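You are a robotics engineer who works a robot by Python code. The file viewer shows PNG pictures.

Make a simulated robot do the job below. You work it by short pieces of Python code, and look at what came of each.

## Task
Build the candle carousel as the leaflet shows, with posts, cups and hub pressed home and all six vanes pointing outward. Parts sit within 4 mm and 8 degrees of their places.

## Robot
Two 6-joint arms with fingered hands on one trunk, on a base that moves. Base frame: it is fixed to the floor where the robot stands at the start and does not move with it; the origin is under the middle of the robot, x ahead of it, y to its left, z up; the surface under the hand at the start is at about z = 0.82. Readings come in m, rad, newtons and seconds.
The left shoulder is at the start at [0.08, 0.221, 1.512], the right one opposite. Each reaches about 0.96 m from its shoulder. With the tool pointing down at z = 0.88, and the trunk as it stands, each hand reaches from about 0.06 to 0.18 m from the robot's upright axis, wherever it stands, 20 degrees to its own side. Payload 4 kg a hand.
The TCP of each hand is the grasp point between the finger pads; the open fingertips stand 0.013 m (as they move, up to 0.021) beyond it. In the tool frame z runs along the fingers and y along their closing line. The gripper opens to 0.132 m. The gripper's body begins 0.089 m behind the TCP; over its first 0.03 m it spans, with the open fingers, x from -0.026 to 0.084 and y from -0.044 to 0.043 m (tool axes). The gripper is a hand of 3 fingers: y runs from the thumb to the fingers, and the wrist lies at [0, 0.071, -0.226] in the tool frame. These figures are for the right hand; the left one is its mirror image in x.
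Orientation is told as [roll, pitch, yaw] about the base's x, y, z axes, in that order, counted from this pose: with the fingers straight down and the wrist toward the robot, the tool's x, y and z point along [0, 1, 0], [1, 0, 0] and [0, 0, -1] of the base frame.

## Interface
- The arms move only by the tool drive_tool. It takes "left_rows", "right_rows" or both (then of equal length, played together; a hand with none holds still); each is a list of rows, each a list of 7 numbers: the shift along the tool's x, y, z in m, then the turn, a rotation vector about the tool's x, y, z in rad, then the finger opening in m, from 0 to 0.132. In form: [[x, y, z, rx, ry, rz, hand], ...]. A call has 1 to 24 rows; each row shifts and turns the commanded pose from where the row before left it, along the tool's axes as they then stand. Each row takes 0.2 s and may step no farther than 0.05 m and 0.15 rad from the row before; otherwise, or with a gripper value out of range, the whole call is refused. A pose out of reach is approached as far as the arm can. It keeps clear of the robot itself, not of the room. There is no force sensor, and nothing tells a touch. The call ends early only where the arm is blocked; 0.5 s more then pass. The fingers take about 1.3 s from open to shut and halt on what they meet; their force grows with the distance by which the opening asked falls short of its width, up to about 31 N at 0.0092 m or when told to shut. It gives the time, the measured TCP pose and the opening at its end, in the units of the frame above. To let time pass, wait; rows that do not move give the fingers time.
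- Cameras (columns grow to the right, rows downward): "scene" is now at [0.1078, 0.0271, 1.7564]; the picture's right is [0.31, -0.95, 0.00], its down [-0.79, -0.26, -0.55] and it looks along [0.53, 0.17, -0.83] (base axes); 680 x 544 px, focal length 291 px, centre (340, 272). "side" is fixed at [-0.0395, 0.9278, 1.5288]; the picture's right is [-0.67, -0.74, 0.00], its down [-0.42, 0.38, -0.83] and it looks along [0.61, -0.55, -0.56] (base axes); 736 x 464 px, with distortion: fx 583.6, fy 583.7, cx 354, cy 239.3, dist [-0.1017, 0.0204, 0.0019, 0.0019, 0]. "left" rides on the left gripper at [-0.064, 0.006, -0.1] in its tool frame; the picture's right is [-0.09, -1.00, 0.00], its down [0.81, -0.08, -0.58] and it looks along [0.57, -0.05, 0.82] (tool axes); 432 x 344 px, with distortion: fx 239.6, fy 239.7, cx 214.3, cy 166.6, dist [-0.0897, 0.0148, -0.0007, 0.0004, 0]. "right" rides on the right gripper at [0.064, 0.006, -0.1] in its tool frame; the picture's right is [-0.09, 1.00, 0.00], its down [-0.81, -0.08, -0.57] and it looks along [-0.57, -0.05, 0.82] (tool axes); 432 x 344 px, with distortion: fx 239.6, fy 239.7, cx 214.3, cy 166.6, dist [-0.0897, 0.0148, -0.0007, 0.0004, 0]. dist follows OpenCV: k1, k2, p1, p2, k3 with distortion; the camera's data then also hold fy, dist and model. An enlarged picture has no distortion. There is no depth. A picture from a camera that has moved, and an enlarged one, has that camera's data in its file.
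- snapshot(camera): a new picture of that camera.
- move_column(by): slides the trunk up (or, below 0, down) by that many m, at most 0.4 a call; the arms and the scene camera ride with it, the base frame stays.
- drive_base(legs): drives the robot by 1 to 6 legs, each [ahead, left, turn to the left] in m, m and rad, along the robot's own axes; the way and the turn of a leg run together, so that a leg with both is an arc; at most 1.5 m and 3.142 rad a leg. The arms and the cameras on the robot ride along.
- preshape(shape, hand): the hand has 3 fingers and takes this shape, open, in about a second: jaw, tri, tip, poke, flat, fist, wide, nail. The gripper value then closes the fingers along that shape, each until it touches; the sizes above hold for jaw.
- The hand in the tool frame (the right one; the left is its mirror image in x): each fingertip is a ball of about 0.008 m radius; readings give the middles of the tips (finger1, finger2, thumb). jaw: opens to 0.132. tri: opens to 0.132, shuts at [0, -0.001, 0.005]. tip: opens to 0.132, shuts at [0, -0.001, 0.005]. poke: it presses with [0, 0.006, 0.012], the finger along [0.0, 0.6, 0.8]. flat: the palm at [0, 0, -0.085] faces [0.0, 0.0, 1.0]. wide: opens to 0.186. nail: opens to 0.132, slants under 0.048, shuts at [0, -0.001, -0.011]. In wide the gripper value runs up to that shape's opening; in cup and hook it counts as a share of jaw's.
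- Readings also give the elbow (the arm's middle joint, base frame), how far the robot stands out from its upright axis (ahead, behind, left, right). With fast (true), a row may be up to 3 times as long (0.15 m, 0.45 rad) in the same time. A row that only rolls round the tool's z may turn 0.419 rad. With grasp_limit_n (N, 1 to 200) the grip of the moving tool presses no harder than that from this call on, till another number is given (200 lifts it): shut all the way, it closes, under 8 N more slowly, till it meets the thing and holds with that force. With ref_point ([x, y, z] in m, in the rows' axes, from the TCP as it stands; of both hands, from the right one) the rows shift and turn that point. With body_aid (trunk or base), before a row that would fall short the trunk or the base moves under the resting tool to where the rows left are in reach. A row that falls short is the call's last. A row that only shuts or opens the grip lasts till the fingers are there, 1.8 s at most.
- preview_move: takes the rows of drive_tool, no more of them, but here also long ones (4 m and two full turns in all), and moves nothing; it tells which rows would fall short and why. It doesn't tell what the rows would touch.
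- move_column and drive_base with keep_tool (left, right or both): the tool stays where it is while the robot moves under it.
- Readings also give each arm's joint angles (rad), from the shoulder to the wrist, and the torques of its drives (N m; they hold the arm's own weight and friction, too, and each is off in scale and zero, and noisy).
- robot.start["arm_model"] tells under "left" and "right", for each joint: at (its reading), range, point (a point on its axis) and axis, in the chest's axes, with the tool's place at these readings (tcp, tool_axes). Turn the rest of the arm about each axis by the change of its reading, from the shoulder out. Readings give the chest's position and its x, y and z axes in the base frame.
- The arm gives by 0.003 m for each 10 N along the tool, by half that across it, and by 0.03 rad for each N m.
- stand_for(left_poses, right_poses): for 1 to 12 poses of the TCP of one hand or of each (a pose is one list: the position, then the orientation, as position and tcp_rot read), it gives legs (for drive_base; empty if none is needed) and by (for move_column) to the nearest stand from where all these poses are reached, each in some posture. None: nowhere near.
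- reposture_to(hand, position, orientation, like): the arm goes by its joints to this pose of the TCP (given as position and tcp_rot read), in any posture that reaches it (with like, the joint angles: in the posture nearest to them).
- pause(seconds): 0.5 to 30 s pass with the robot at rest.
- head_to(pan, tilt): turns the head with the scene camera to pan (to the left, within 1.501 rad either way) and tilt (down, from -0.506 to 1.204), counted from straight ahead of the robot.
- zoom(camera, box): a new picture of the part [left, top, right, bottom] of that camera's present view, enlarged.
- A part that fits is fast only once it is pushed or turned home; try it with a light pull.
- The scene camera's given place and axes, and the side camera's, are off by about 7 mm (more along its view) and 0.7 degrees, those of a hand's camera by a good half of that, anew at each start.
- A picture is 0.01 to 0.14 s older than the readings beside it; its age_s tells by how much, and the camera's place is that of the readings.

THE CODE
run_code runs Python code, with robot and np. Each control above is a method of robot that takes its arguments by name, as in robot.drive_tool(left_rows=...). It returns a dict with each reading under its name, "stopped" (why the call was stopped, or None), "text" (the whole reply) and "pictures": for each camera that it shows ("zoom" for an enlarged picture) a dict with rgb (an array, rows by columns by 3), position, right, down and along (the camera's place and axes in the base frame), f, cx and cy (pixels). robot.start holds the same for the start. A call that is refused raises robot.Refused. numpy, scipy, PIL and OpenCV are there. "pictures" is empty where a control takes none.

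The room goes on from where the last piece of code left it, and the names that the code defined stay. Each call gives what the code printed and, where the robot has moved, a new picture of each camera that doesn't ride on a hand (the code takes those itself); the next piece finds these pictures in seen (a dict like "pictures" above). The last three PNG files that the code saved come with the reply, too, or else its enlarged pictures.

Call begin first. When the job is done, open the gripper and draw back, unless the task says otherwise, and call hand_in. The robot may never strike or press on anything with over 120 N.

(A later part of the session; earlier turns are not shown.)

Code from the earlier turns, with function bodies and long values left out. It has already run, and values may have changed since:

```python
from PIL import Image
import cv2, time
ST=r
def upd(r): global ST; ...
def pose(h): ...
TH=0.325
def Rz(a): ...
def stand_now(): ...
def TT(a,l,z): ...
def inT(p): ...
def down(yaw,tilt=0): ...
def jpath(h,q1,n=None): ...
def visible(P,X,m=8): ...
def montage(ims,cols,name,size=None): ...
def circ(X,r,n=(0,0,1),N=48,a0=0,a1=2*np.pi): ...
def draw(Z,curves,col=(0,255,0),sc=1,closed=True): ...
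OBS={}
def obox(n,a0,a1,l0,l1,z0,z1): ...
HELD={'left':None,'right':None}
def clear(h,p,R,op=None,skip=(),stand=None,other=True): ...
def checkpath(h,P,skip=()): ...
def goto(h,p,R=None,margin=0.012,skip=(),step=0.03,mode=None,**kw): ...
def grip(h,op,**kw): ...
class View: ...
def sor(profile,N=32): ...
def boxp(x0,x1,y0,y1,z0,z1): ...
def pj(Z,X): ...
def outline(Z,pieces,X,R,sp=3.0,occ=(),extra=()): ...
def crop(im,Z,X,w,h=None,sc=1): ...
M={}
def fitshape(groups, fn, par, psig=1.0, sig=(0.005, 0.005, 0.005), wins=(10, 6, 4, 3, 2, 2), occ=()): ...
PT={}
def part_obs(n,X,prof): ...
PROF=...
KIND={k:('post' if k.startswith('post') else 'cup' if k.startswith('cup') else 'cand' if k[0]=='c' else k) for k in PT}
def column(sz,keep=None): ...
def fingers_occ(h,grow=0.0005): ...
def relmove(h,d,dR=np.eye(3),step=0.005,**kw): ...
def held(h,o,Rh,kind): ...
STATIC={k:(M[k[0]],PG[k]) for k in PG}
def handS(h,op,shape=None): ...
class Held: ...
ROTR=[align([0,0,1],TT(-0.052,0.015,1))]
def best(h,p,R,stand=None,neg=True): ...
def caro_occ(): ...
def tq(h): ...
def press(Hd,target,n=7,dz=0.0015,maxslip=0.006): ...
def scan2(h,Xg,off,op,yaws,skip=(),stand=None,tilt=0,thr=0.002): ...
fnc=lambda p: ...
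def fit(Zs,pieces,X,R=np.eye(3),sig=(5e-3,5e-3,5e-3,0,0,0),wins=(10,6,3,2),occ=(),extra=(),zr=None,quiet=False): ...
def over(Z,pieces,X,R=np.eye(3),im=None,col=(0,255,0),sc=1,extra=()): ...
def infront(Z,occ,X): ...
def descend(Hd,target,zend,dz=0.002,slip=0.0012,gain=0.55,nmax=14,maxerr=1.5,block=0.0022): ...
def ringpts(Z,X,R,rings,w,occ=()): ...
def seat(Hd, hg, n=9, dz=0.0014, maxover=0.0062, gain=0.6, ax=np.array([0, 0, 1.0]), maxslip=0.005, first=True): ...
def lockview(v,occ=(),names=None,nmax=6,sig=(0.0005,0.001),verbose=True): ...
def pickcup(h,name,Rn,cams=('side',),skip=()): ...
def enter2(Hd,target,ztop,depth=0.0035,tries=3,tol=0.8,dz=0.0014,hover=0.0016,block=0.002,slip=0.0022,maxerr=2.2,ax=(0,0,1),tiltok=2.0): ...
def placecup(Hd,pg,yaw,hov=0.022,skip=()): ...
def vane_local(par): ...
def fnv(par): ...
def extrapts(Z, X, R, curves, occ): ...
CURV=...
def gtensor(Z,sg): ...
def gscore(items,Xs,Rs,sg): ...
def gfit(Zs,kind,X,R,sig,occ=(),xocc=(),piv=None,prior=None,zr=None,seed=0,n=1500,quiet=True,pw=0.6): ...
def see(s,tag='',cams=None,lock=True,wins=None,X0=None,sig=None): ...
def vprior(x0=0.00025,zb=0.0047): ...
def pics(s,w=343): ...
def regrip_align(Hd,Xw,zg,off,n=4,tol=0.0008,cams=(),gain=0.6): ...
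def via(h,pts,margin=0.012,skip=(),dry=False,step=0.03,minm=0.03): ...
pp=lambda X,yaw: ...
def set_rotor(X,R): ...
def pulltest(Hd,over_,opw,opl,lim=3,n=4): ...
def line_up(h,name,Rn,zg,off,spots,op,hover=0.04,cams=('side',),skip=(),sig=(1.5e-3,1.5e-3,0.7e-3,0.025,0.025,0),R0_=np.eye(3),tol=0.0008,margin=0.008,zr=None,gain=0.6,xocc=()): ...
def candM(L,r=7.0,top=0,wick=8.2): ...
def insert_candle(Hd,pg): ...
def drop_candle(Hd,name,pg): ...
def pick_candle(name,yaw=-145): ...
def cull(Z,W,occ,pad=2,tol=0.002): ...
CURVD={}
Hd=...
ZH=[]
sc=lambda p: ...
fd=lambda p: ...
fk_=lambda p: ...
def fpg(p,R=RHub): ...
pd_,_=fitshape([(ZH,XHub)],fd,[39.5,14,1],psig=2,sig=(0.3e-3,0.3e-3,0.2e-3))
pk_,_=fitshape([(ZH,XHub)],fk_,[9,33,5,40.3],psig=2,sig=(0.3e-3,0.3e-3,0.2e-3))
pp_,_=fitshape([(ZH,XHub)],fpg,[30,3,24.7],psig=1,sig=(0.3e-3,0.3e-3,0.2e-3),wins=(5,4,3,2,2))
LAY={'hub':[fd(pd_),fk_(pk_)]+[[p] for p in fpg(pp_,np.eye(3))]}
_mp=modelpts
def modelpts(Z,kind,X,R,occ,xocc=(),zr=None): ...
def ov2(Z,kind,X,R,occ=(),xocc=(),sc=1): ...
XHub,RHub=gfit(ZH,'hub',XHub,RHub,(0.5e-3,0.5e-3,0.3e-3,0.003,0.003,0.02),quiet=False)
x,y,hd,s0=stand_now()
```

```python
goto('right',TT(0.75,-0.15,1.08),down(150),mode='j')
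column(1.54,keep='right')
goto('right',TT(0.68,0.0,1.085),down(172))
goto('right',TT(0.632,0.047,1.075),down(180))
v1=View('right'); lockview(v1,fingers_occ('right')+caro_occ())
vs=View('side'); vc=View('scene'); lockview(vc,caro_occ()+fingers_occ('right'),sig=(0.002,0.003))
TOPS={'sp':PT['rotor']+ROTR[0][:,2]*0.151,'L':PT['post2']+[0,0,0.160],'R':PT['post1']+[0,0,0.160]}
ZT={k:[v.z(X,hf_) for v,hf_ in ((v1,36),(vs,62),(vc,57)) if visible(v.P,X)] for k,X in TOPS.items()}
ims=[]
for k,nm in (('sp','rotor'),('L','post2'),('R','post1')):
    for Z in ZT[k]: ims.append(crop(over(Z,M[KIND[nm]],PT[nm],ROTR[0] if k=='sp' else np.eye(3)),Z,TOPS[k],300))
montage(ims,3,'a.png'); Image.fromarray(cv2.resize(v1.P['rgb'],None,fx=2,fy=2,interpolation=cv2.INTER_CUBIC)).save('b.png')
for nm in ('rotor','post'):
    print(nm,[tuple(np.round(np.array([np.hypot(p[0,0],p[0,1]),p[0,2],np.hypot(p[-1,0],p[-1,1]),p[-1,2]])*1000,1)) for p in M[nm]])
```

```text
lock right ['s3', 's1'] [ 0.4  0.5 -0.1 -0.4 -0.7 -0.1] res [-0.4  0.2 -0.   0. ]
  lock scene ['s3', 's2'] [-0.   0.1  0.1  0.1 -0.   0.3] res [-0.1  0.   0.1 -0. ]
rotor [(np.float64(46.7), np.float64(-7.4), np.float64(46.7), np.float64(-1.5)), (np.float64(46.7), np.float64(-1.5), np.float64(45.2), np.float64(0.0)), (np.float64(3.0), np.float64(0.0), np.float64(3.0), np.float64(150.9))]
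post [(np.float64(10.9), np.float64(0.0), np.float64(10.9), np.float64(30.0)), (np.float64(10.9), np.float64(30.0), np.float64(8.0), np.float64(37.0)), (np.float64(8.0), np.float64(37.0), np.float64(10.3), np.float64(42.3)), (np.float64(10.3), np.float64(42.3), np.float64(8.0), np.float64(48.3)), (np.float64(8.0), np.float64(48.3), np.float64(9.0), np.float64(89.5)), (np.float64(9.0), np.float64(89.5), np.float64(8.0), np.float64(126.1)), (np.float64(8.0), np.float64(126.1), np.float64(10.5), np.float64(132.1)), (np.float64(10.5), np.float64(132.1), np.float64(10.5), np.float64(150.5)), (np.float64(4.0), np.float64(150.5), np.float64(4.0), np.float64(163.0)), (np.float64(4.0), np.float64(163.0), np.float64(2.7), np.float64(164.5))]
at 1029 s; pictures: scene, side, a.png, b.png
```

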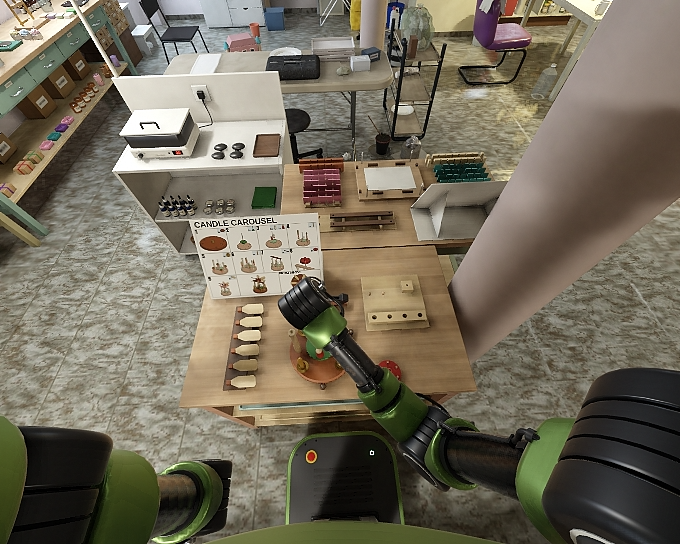

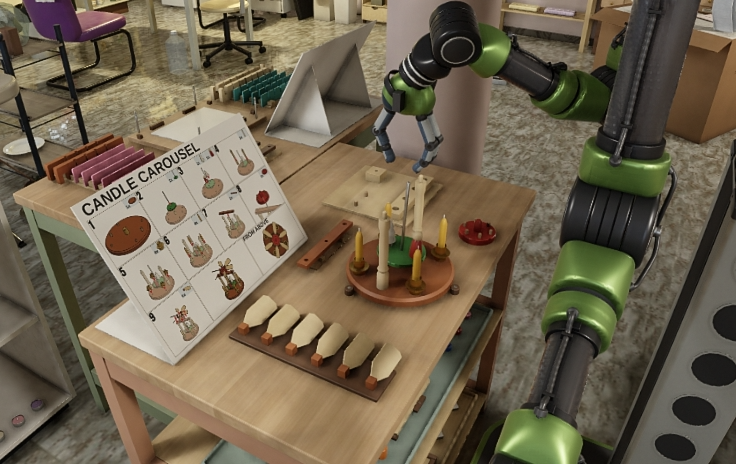

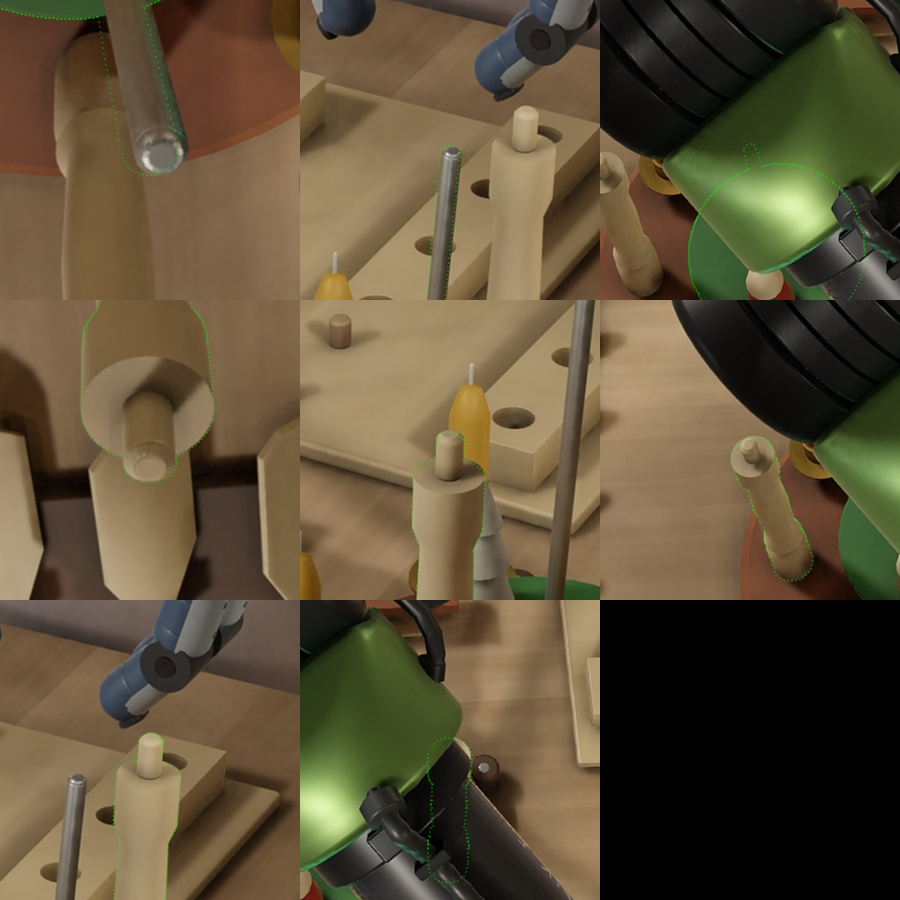

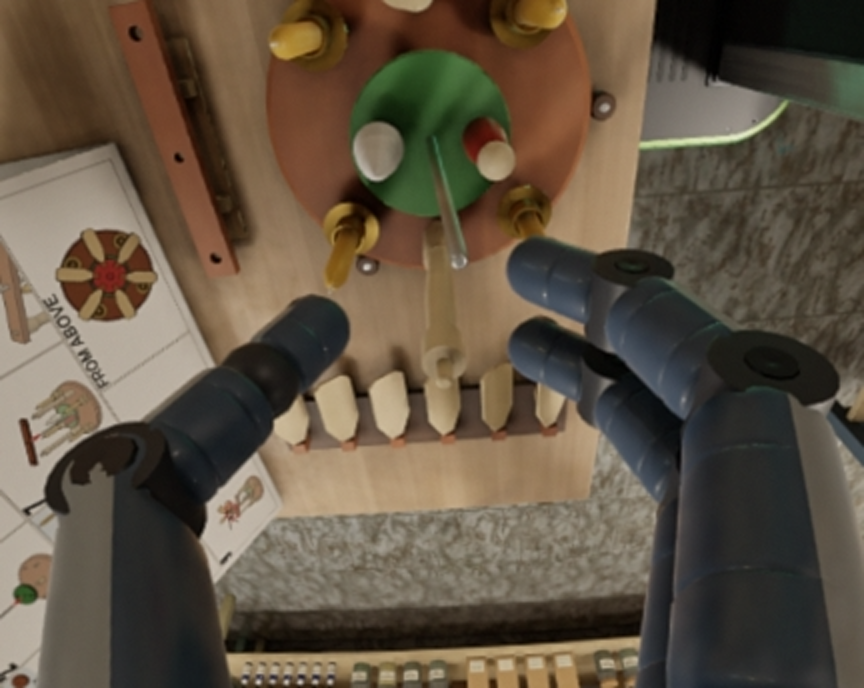

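```python
M['sptop']=sor([(0.003,-0.05),(0.003,-0.001),(0.002,0)]); CURV['sptop']=[(circ([0,0,0],0.002,N=30),None,True)]
M['ptop']=sor([(0.0105,-0.018),(0.0105,0)])+sor([(0.004,0),(0.004,0.0125),(0.0027,0.014)])
CURV['ptop']=[(circ([0,0,0],0.0105,N=80),0.0,True),(circ([0,0,0.014],0.0027,N=24),None,True)]
fo=fingers_occ('right')
SP,RSP=gfit(ZT['sp'][:2],'sptop',TOPS['sp'],ROTR[0],(1e-3,1e-3,1e-3,0.01,0.01,0),occ=fo,piv=(0,0,0),zr=(-0.045,1),quiet=False)
XL,_=gfit(ZT['L'],'ptop',PT['post2']+[0,0,0.1505],np.eye(3),(0.5e-3,0.5e-3,0.5e-3,0,0,0),occ=fo,zr=(-0.017,1),quiet=False)
XR,_=gfit(ZT['R'][:1],'ptop',PT['post1']+[0,0,0.1505],np.eye(3),(0.3e-3,0.3e-3,0.3e-3,0,0,0),occ=fo,zr=(-0.017,1),quiet=False)
ims=[crop(ov2(Z,'sptop',SP,RSP,sc=2),Z,SP,400,sc=2) for Z in ZT['sp'][:2]]+[crop(ov2(Z,'ptop',XL,np.eye(3),sc=2),Z,XL,400,sc=2) for Z in ZT['L'][:2]]
# bar
goto('right',TT(0.775,0.047,1.02),down(180))
goto('right',TT(0.795,0.047,0.92),down(180))
v2=View('right'); lockview(v2,fingers_occ('right')+caro_occ()); vs=View('side')
XB=TT(0.8018,0.0467,0.8442); RB=Rz(TH+np.pi/2)
ZB_=[v2.z(XB+RB@[dx,0,0],55) for dx in (-0.07,0,0.07) if visible(v2.P,XB+RB@[dx,0,0])]+[vs.z(XB,62)]
montage(ims,4,'a.png'); montage([Z['rgb'] for Z in ZB_],2,'b.png')
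```

```text
gfit [0.622  0.0505 1.0329] tilt [-3.1  0.8] score 0.655 [194, 96]
  gfit [0.6318 0.1223 0.9936] tilt [0. 0.] score 0.647 [210, 85, 33]
  gfit [ 0.6316 -0.0294  0.9933] tilt [0. 0.] score 0.654 [77]
  no lock
at 1032 s; pictures: scene, side, a.png, b.png
```

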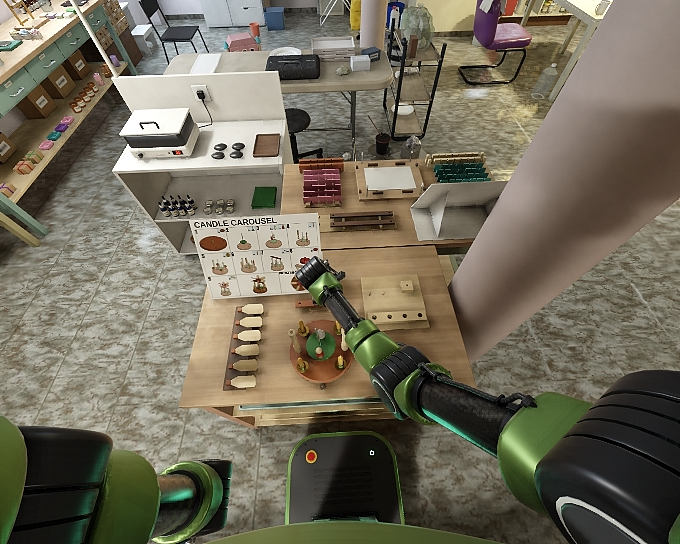

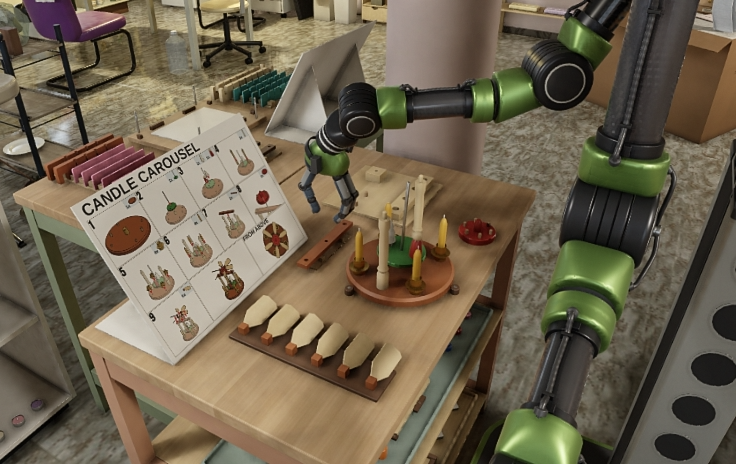

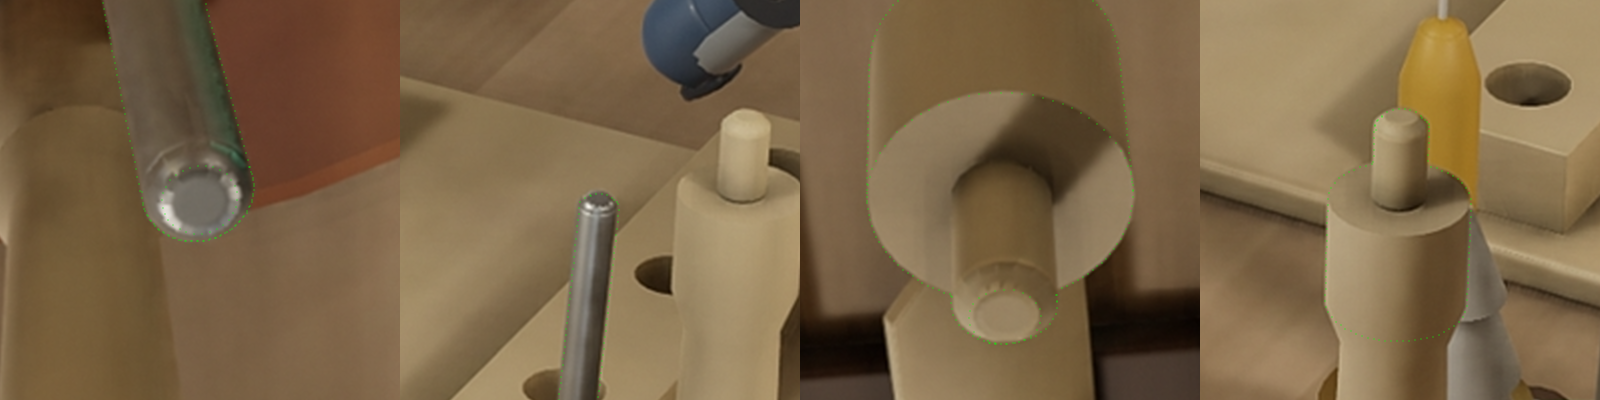

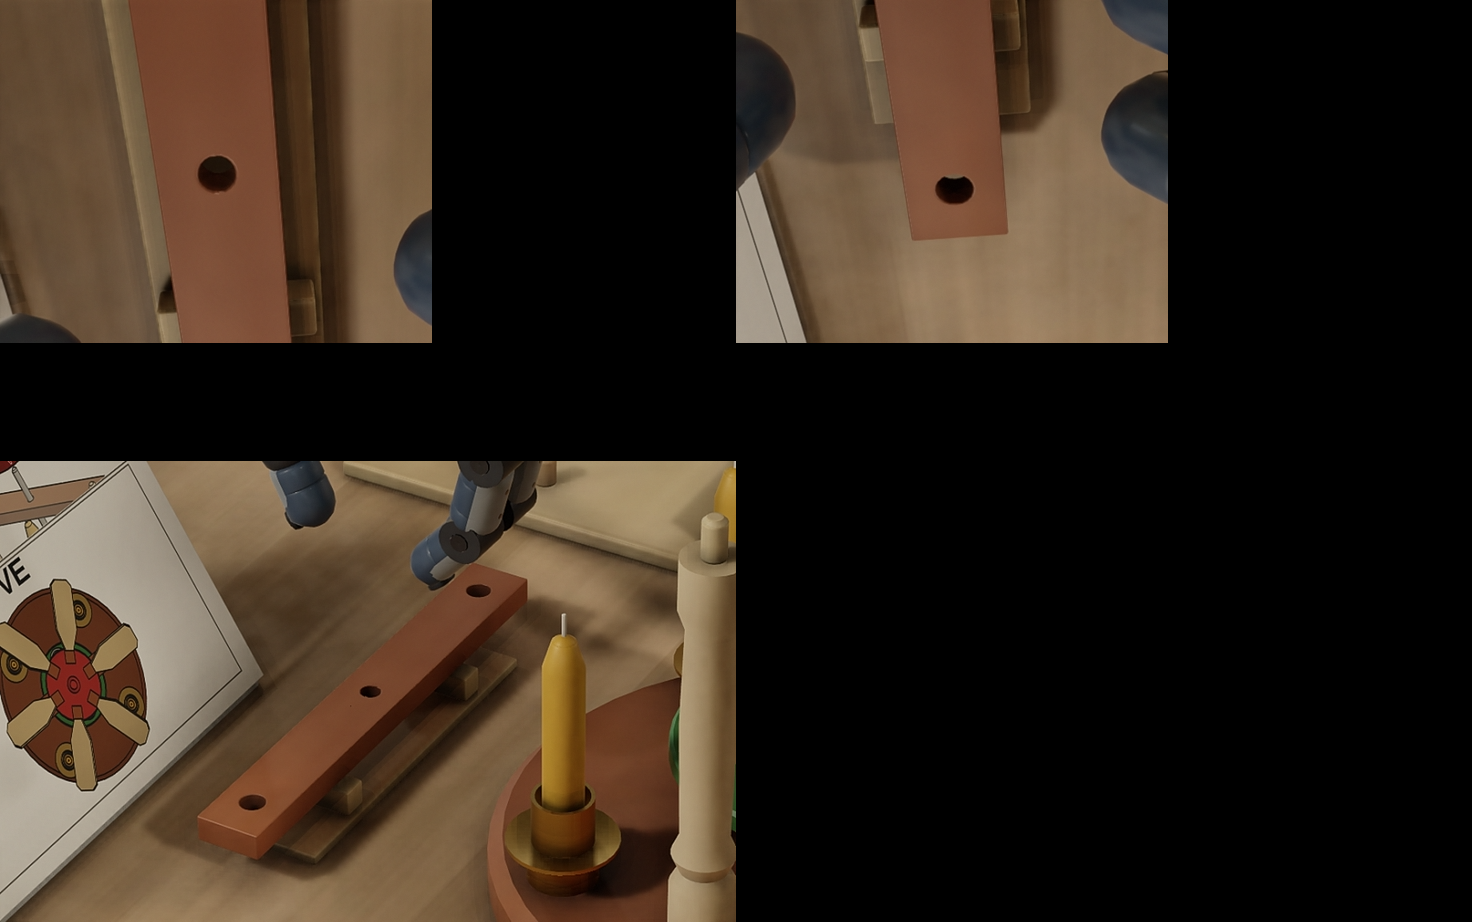

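```python
set_rotor(SP-RSP[:,2]*0.151,RSP); print(inT(PT['rotor']))
fb=lambda p:[(boxp(-p[0],p[0],-p[1],p[1],-p[2],0)/1000)@RB.T]
pb,Xs_=fitshape([(ZB_,XB)],fb,[91,12,10],psig=2,sig=(1e-3,1e-3,0.4e-3),wins=(12,8,5,3,2,2),occ=fingers_occ('right'))
HB=0.010; XBar=Xs_[0]-[0,0,HB]
M['bar']=[boxp(-pb[0],pb[0],-pb[1],pb[1],0,10)/1000]
def barcurves(r1,r2):
    def f(cam):
        out=[(circ([x,0,HB],r,N=36),None,True) for x,r in ((-0.076,r1),(0,r2),(0.076,r1))]
        a,b=pb[0]/1000,pb[1]/1000
        if abs(cam[1])>b+0.03: out.append((np.linspace([-a,np.sign(cam[1])*b,HB],[a,np.sign(cam[1])*b,HB],90),None,True))
        if abs(cam[0])>a+0.03: out.append((np.linspace([np.sign(cam[0])*a,-b,HB],[np.sign(cam[0])*a,b,HB],16),None,True))
        return out
    return f
CURVD['bar']=2.0; res=[]
for r1,r2 in [(4.4,3.4),(4.6,3.6),(4.8,3.8),(5.0,4.0)]:
    CURV['bar']=barcurves(r1/1000,r2/1000); X_,R_=gfit(ZB_,'bar',XBar,RB,(0.5e-3,0.5e-3,0.3e-3,0.003,0.003,0.005),occ=fingers_occ('right'),n=500); print(r1,r2,round(gfit.score,4),inT(X_),inT(R_[:,0]))
CURV['bar']=barcurves(0.0046,0.0036); XBar,RBar=gfit(ZB_,'bar',XBar,RB,(0.5e-3,0.5e-3,0.3e-3,0.003,0.003,0.005),occ=fingers_occ('right'))
montage([ov2(Z,'bar',XBar,RBar,sc=2 if i<2 else 1) for i,Z in enumerate(ZB_)],2,'a.png')
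```

```text
[0.63   0.0483 0.8821]
par [91.89 11.94  9.5 ] med 0.25
    [0.8019 0.0463 0.8439]
4.4 3.4 0.6692 [0.8019 0.0462 0.834 ] [-0.0002  1.      0.003 ]
4.6 3.6 0.6691 [0.8019 0.0462 0.834 ] [-0.0002  1.      0.0032]
4.8 3.8 0.6687 [0.8018 0.0463 0.8342] [0.0003 1.     0.003 ]
5.0 4.0 0.6665 [0.8018 0.0464 0.8342] [0.0002 1.     0.0028]
at 1032 s; pictures: a.png
```

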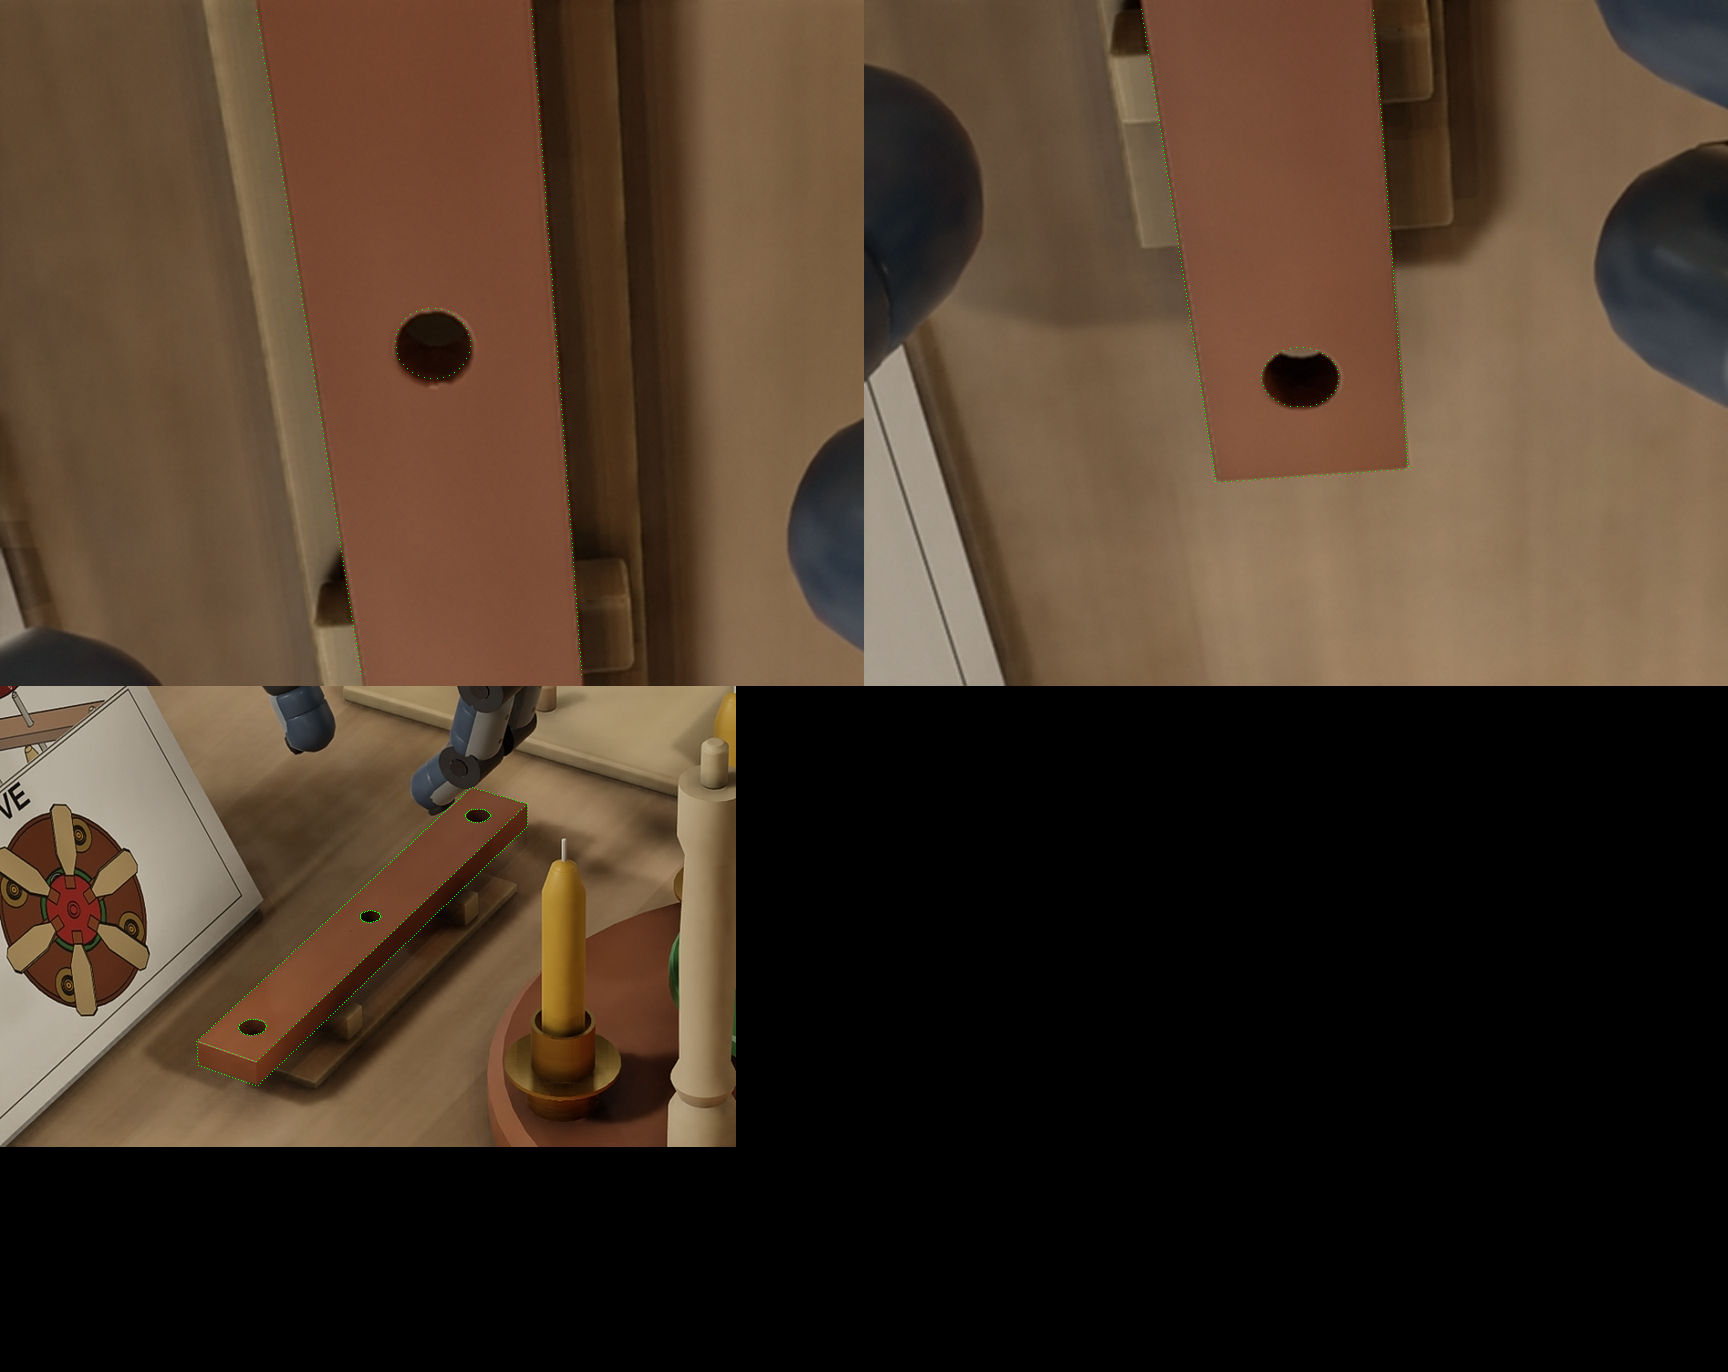

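```python
HELDS={'bar':np.array([[x,y,0.005,0.0065] for x in np.linspace(-0.087,0.087,22) for y in (-0.0065,0.0065)]),
       'hub':np.array([np.r_[p,0.008] for r,n in ((0.033,22),(0.018,12)) for p in circ([0,0,0.007],r,N=n)]+[[0,0,0.007,0.008]]+[np.r_[p,0.005] for p in circ([0,0,0.02],0.03,N=6)]),
       'vane':np.array([[0,0,-0.004,0.0075],[0,0,-0.009,0.0075]]+[[x,y*0.83,-0.0044+y*0.555,0.0035] for x,w in [(0.012,0.006),(0.02,0.01)]+[(xx,0.015) for xx in np.linspace(0.03,0.076,7)]+[(0.081,0.008)] for y in np.linspace(-w,w,5)])}
def register(s):
    if s.kind in HELDS: S=HELDS[s.kind]; HELD[s.h]=np.c_[S[:,:3]@s.Rh.T+s.o,S[:,3]]
    elif s.kind in PROF: held(s.h,s.o,s.Rh,s.kind)
Held.register=register
PT['bar']=XBar; KIND['bar']='bar'; offB=np.array([0.0,0.0,0.0045]); spB=[((0,0,0.005),0.045),((0.072,0,0.005),0.03),((-0.072,0,0.005),0.03)]
Hd=line_up('right','bar',down(180),0.0055,offB,spB,0.040,hover=0.035,sig=(1e-3,1e-3,0.4e-3,0.003,0.003,0.006),R0_=RBar,xocc=caro_occ())
print('yaw in hand',np.degrees(np.arctan2(Hd.Rh[1,0],-Hd.Rh[0,0])))
montage(Hd.pics(),3,'a.png')
```

```text
hover    t=1033.4 part [0.8012 0.0459 0.8346] tilt [0.1 0.3] | in hand [-0.9  1.  44.2] [-0.005 -0.002 -1.   ] op 0.0392 lk 0 sc 0.65
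Traceback (most recent call last):
  File "code182", line 9, in <module>
    Hd=line_up('right','bar',down(180),0.0055,offB,spB,0.040,hover=0.035,sig=(1e-3,1e-3,0.4e-3,0.003,0.003,0.006),R0_=RBar,xocc=caro_occ())
  File "code26", line 82, in goto
    raise Exception(f'no safe path {info}')
Exception: no safe path [('l', (-0.0045, 'leaf0'), np.float64(0.646), np.float64(0.05)), ('j', (-0.0045, 'leaf0'), np.float64(0.646), np.float64(0.18))]
at 1033 s; pictures: scene, side, 5324_zoom.png, 5325_zoom.png, 5326_zoom.png
```

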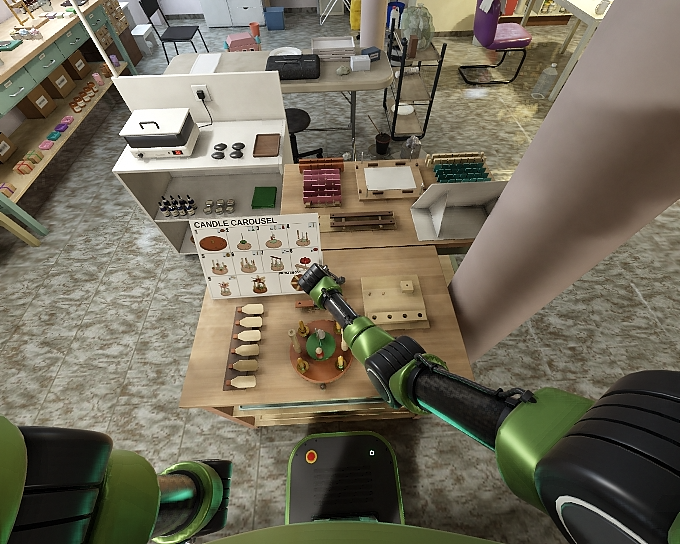

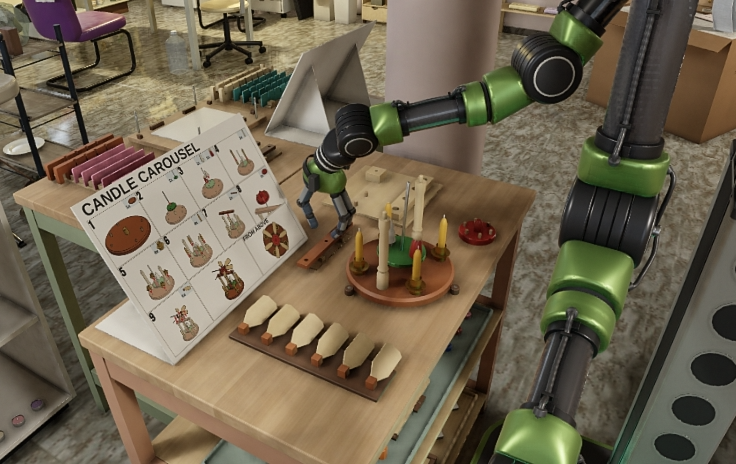

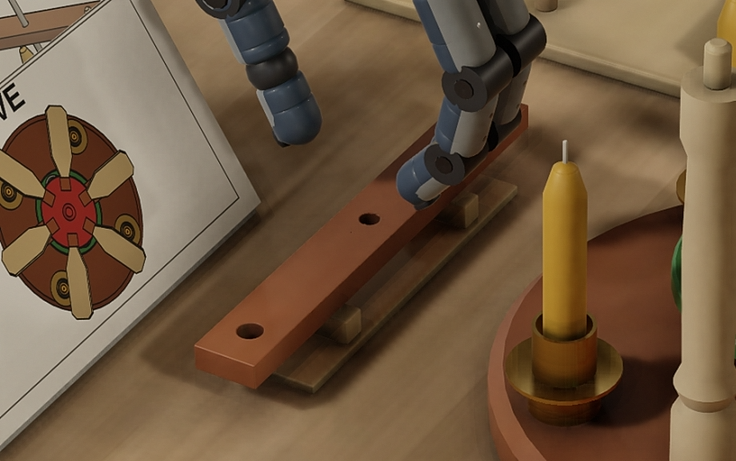

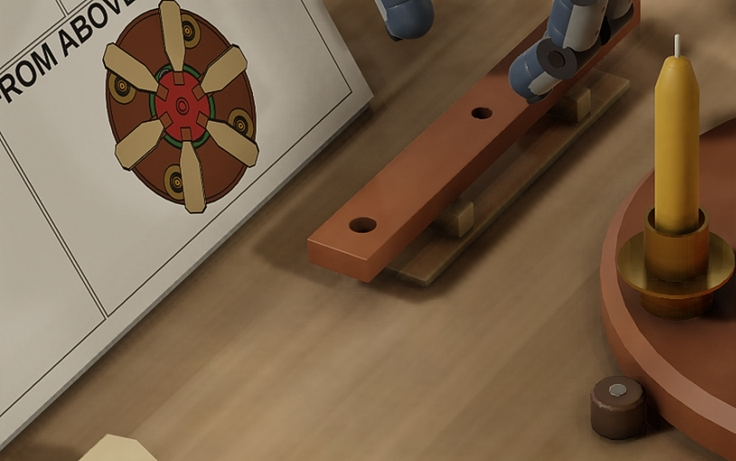

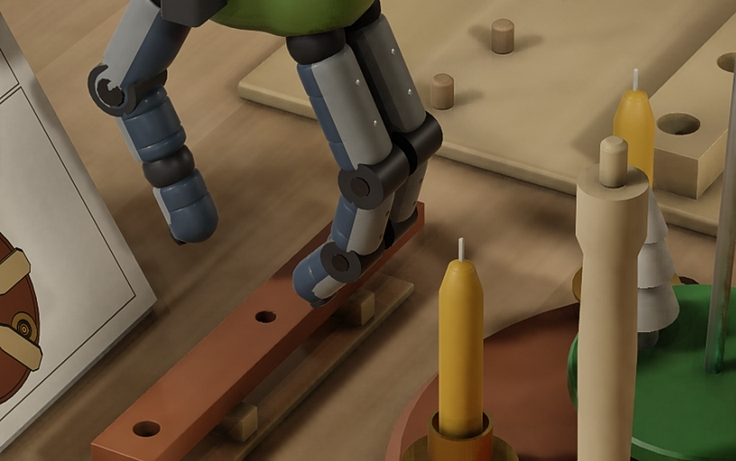

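```python
Z=View('side').z(TT(0.857,0.06,0.83),62); 
for k in [k for k in OBS if k.startswith('leaf')]: OBS.pop(k)
for i in range(26):
    z0=0.82+0.01*i; obox(f'leaf{i}',0.852+0.6*0.01*i,1.02,0.033,0.46,0.82,z0+0.01)
Image.fromarray(draw(Z,[np.array([TT(0.857,0.035,0.822),TT(1.007,0.035,1.07)]),np.array([TT(0.857,0.035,0.822),TT(0.857,0.45,0.822)])],closed=False)).save('b.png')
Hd=line_up('right','bar',down(180),0.0055,offB,spB,0.038,hover=0.035,sig=(1e-3,1e-3,0.4e-3,0.003,0.003,0.006),R0_=RBar,xocc=caro_occ())
print('yaw in hand',np.degrees(np.arctan2(Hd.Rh[1,0],-Hd.Rh[0,0])),clear('right',*pose('right'),skip=('bar',)))
montage(Hd.pics(),3,'a.png')
```

```text
hover    t=1034.3 part [0.8019 0.0454 0.8338] tilt [0.2 0.1] | in hand [-0.6  0.9 44.4] [-0.001 -0.006 -1.   ] op 0.0379 lk 0 sc 0.67
align    t=1035.8 part [0.8014 0.0462 0.8344] tilt [0.2 0. ] | in hand [-0.2 -1.3 11. ] [ 0.002 -0.002 -1.   ] op 0.0379 lk 0 sc 0.65
    err [ 1.2754  0.1552 -0.9641]
align    t=1036.2 part [0.8012 0.0459 0.8345] tilt [0.2 0.3] | in hand [ 0.4 -1.3  9.2] [-0.003 -0.003 -1.   ] op 0.0379 lk 0 sc 0.63
    err [ 1.3509 -0.3623  0.7835]
align    t=1037.4 part [0.8014 0.0462 0.8344] tilt [0.2 0.1] | in hand [-0.9 -0.4 10.9] [ 0.001 -0.004 -1.   ] op 0.0379 lk 0 sc 0.65
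    err [ 0.3827  0.8858 -0.9352]
align    t=1037.9 part [0.8017 0.0456 0.834 ] tilt [0.2 0.2] | in hand [1.3 0.9 9.6] [-0.    -0.004 -1.   ] op 0.0379 lk 0 sc 0.65
    err [-0.8383 -1.3478  0.3913]
yaw in hand -0.20468599592086265 [(0.0107, 'table'), (0.012, 'leaf1'), (0.0129, 'leaf2')]
at 1038 s; pictures: scene, side, b.png, a.png
```

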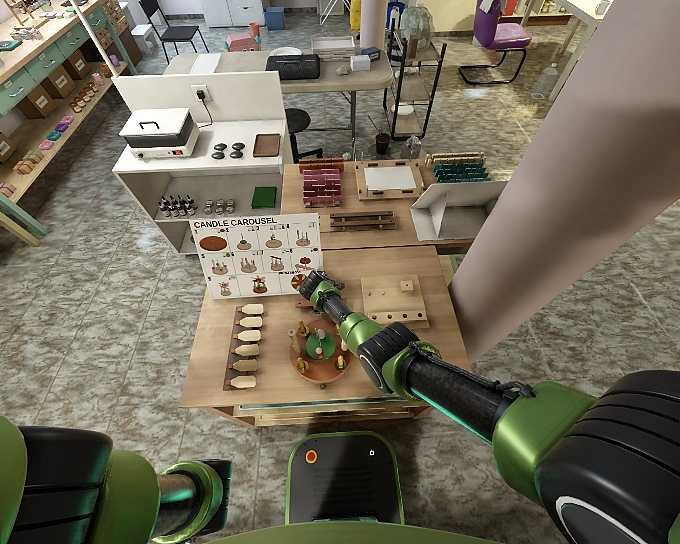

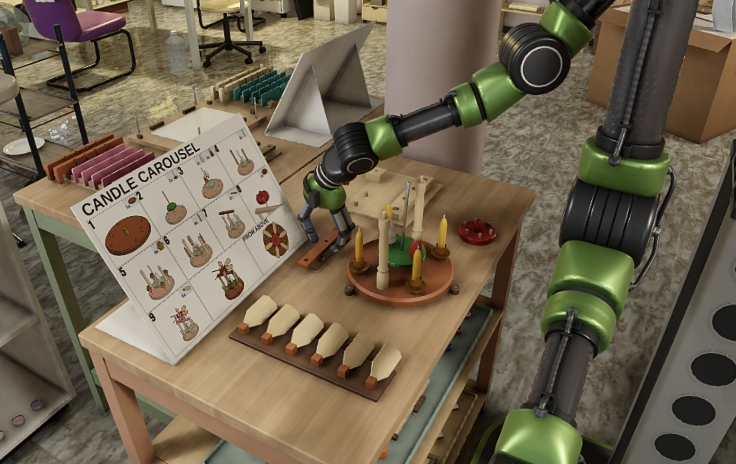

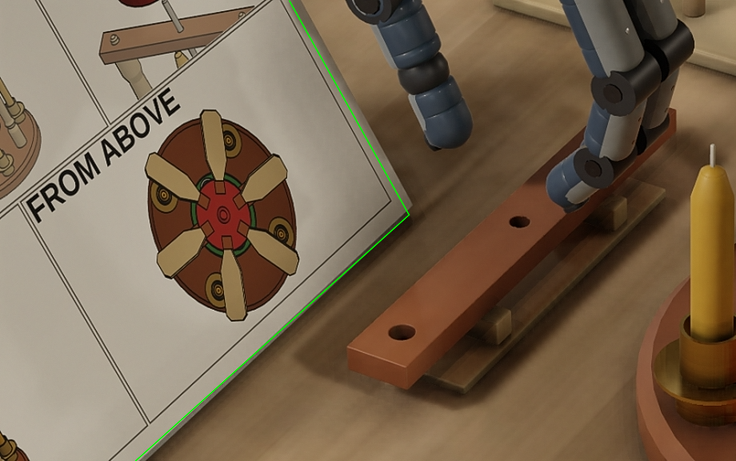

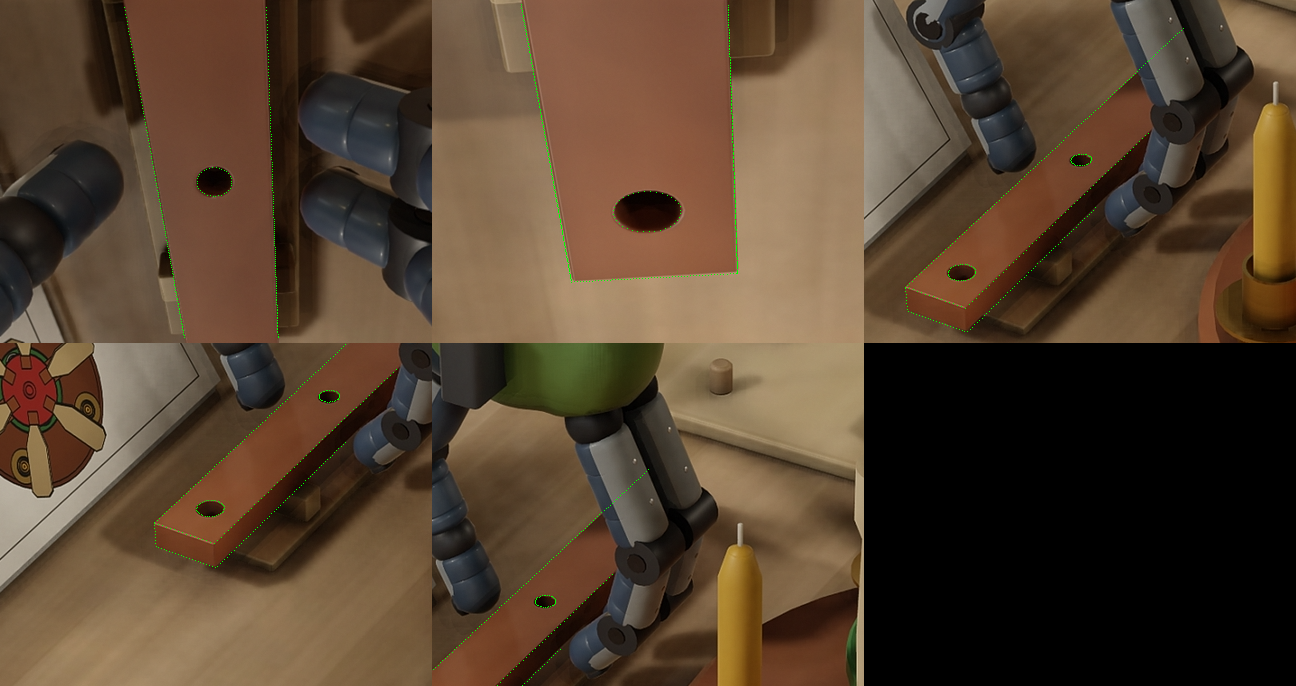

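```python
def fingers_occ(h,grow=0.0005):
    t,R=pose(h); S=handS(h,max(ST[h+'_opening'],0)); s=1 if h=='right' else -1
    d=np.array([[np.cos(a)*np.cos(b),np.sin(a)*np.cos(b),np.sin(b)] for a in np.linspace(0,6.283,10,endpoint=False) for b in np.linspace(-1.3,1.3,5)])
    return [(q[:3]+d*(q[3]+grow)*1.03)@R.T+t for q in S if q[2]>-0.09]
grip('right',0.028,grasp_limit_n=200); print(grip('right',0.018,grasp_limit_n=15)); upd(robot.pause(seconds=0.5))
Hd.sig=(0.8e-3,0.8e-3,0.8e-3,0.02,0.02,0.008); Hd.see('closed')
relmove('right',[0,0,0.012],step=0.004); Hd.see('lift')
def baryaw(Hd): v=inT(Hd.R[:,0]); return np.degrees(np.arctan2(-v[0],v[1]))
print(baryaw(Hd))
montage(Hd.pics(),3,'a.png')
```

```text
0.0247
closed   t=1040.5 part [0.8023 0.0456 0.8349] tilt [-1.3  0.7] | in hand [1.2 0.1 8.5] [-0.01   0.023 -1.   ] op 0.0247 lk 0 sc 0.67
lift     t=1041.5 part [0.8018 0.045  0.8483] tilt [-2.1  0.9] | in hand [ 1.2 -0.   8.1] [-0.014  0.035 -0.999] op 0.0247 lk 0 sc 0.65
-0.25618021121876916
at 1041 s; pictures: scene, side, a.png
```

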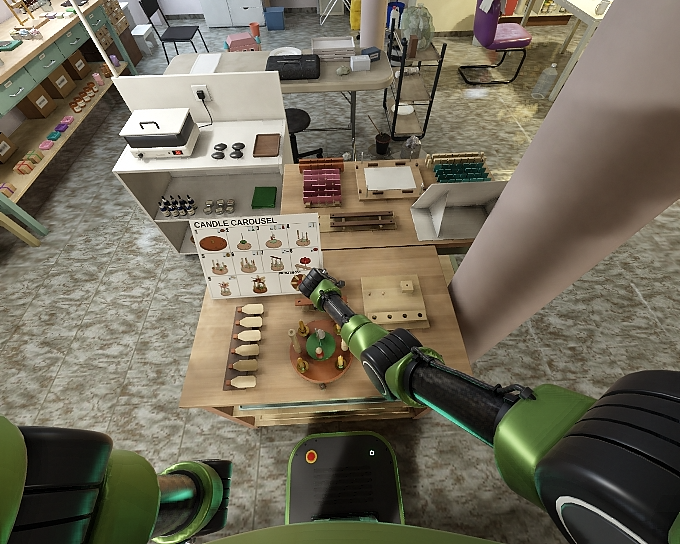

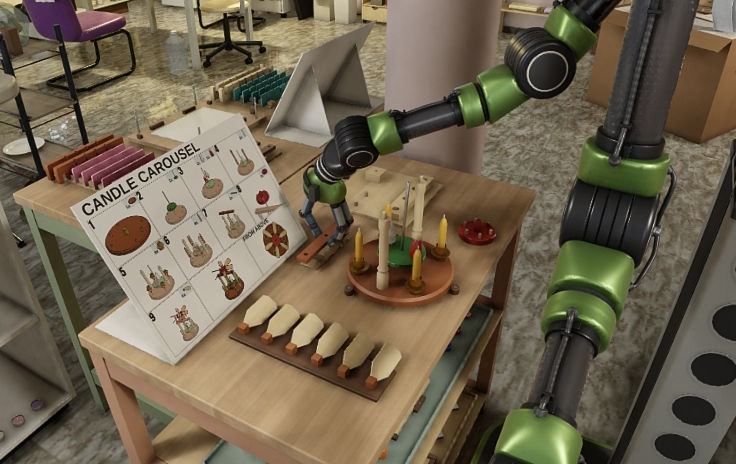

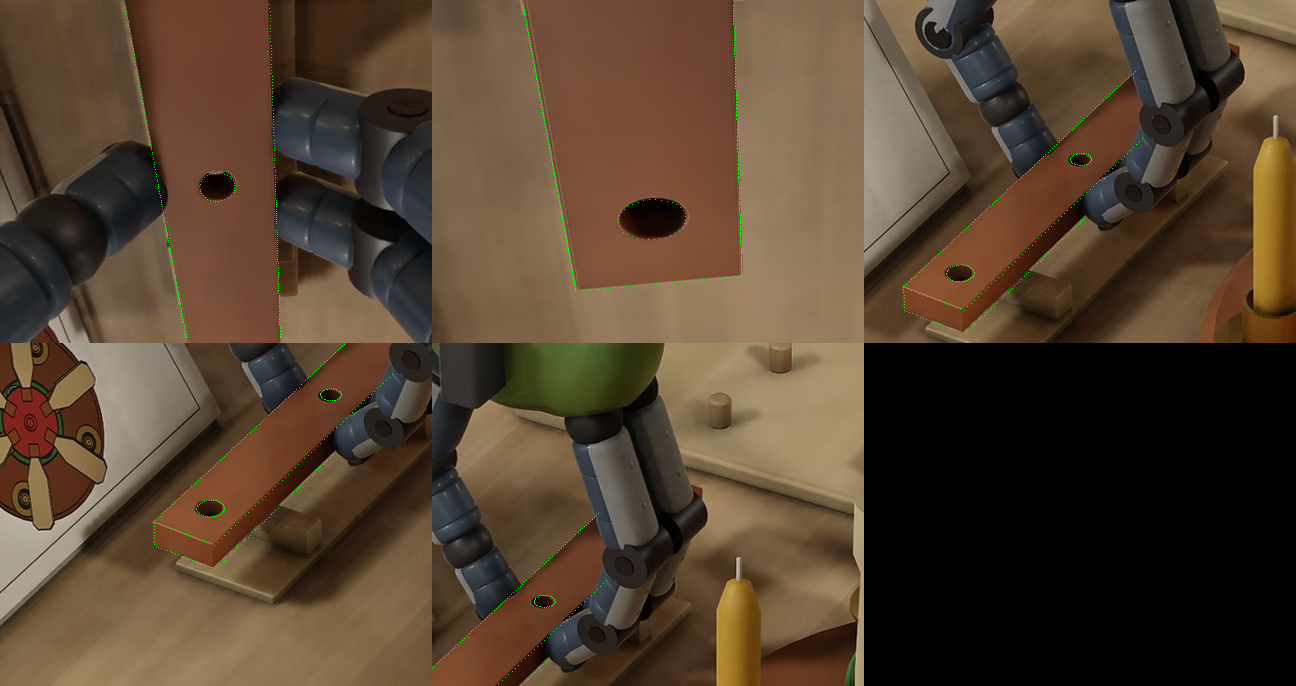

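```python
OBS.pop('bar'); obox('barstand',0.783,0.821,-0.02,0.115,0.82,0.834)
Hd.see('lift')
def fullpose(Hd,X,Rp): R=Rp@Hd.Rh.T; return np.array(X)-R@Hd.o,R
STATIC['tL']=(M['ptop'],TT(0.6317,0.1226,0.9934)); STATIC['tR']=(M['ptop'],TT(0.6316,-0.0294,0.9934))
relmove('right',[0,0,0.02],step=0.01)
via('right',[fullpose(Hd,TT(0.785,0.047,0.95),RB),fullpose(Hd,TT(0.77,0.047,1.055),RB),fullpose(Hd,SP+[0,0,0.018],RB)],margin=0.008)
Hd.see('over'); Hd.see('over'); print(baryaw(Hd),inT(SP))
montage(Hd.pics(),3,'a.png')
```

```text
lift     t=1041.5 part [0.8017 0.045  0.8483] tilt [-2.   0.9] | in hand [1.2 0.  8.1] [-0.014  0.035 -0.999] op 0.0247 lk 0 sc 0.65
   leg [0.7853 0.0481 0.9581] (0.0383, 'barstand') 0.49 0.04
   leg [0.7703 0.0481 1.0631] (0.0691, 'c1#0') 0.393 0.03
   leg [0.6222 0.0516 1.059 ] (0.0146, 'rotor#s5') 0.357 0.02
over     t=1047.0 part [0.6214 0.0518 1.0519] tilt [ 1.5 -0.7] | in hand [2.  0.2 7.3] [-0.006  0.005 -1.   ] op 0.0247 lk 1 sc 0.62
over     t=1047.0 part [0.6214 0.0518 1.052 ] tilt [ 1.4 -0.8] | in hand [2.  0.2 7.2] [-0.006  0.006 -1.   ] op 0.0247 lk 1 sc 0.62
0.23449352718167252 [0.622  0.0505 1.0329]
at 1047 s; pictures: scene, side, a.png
```

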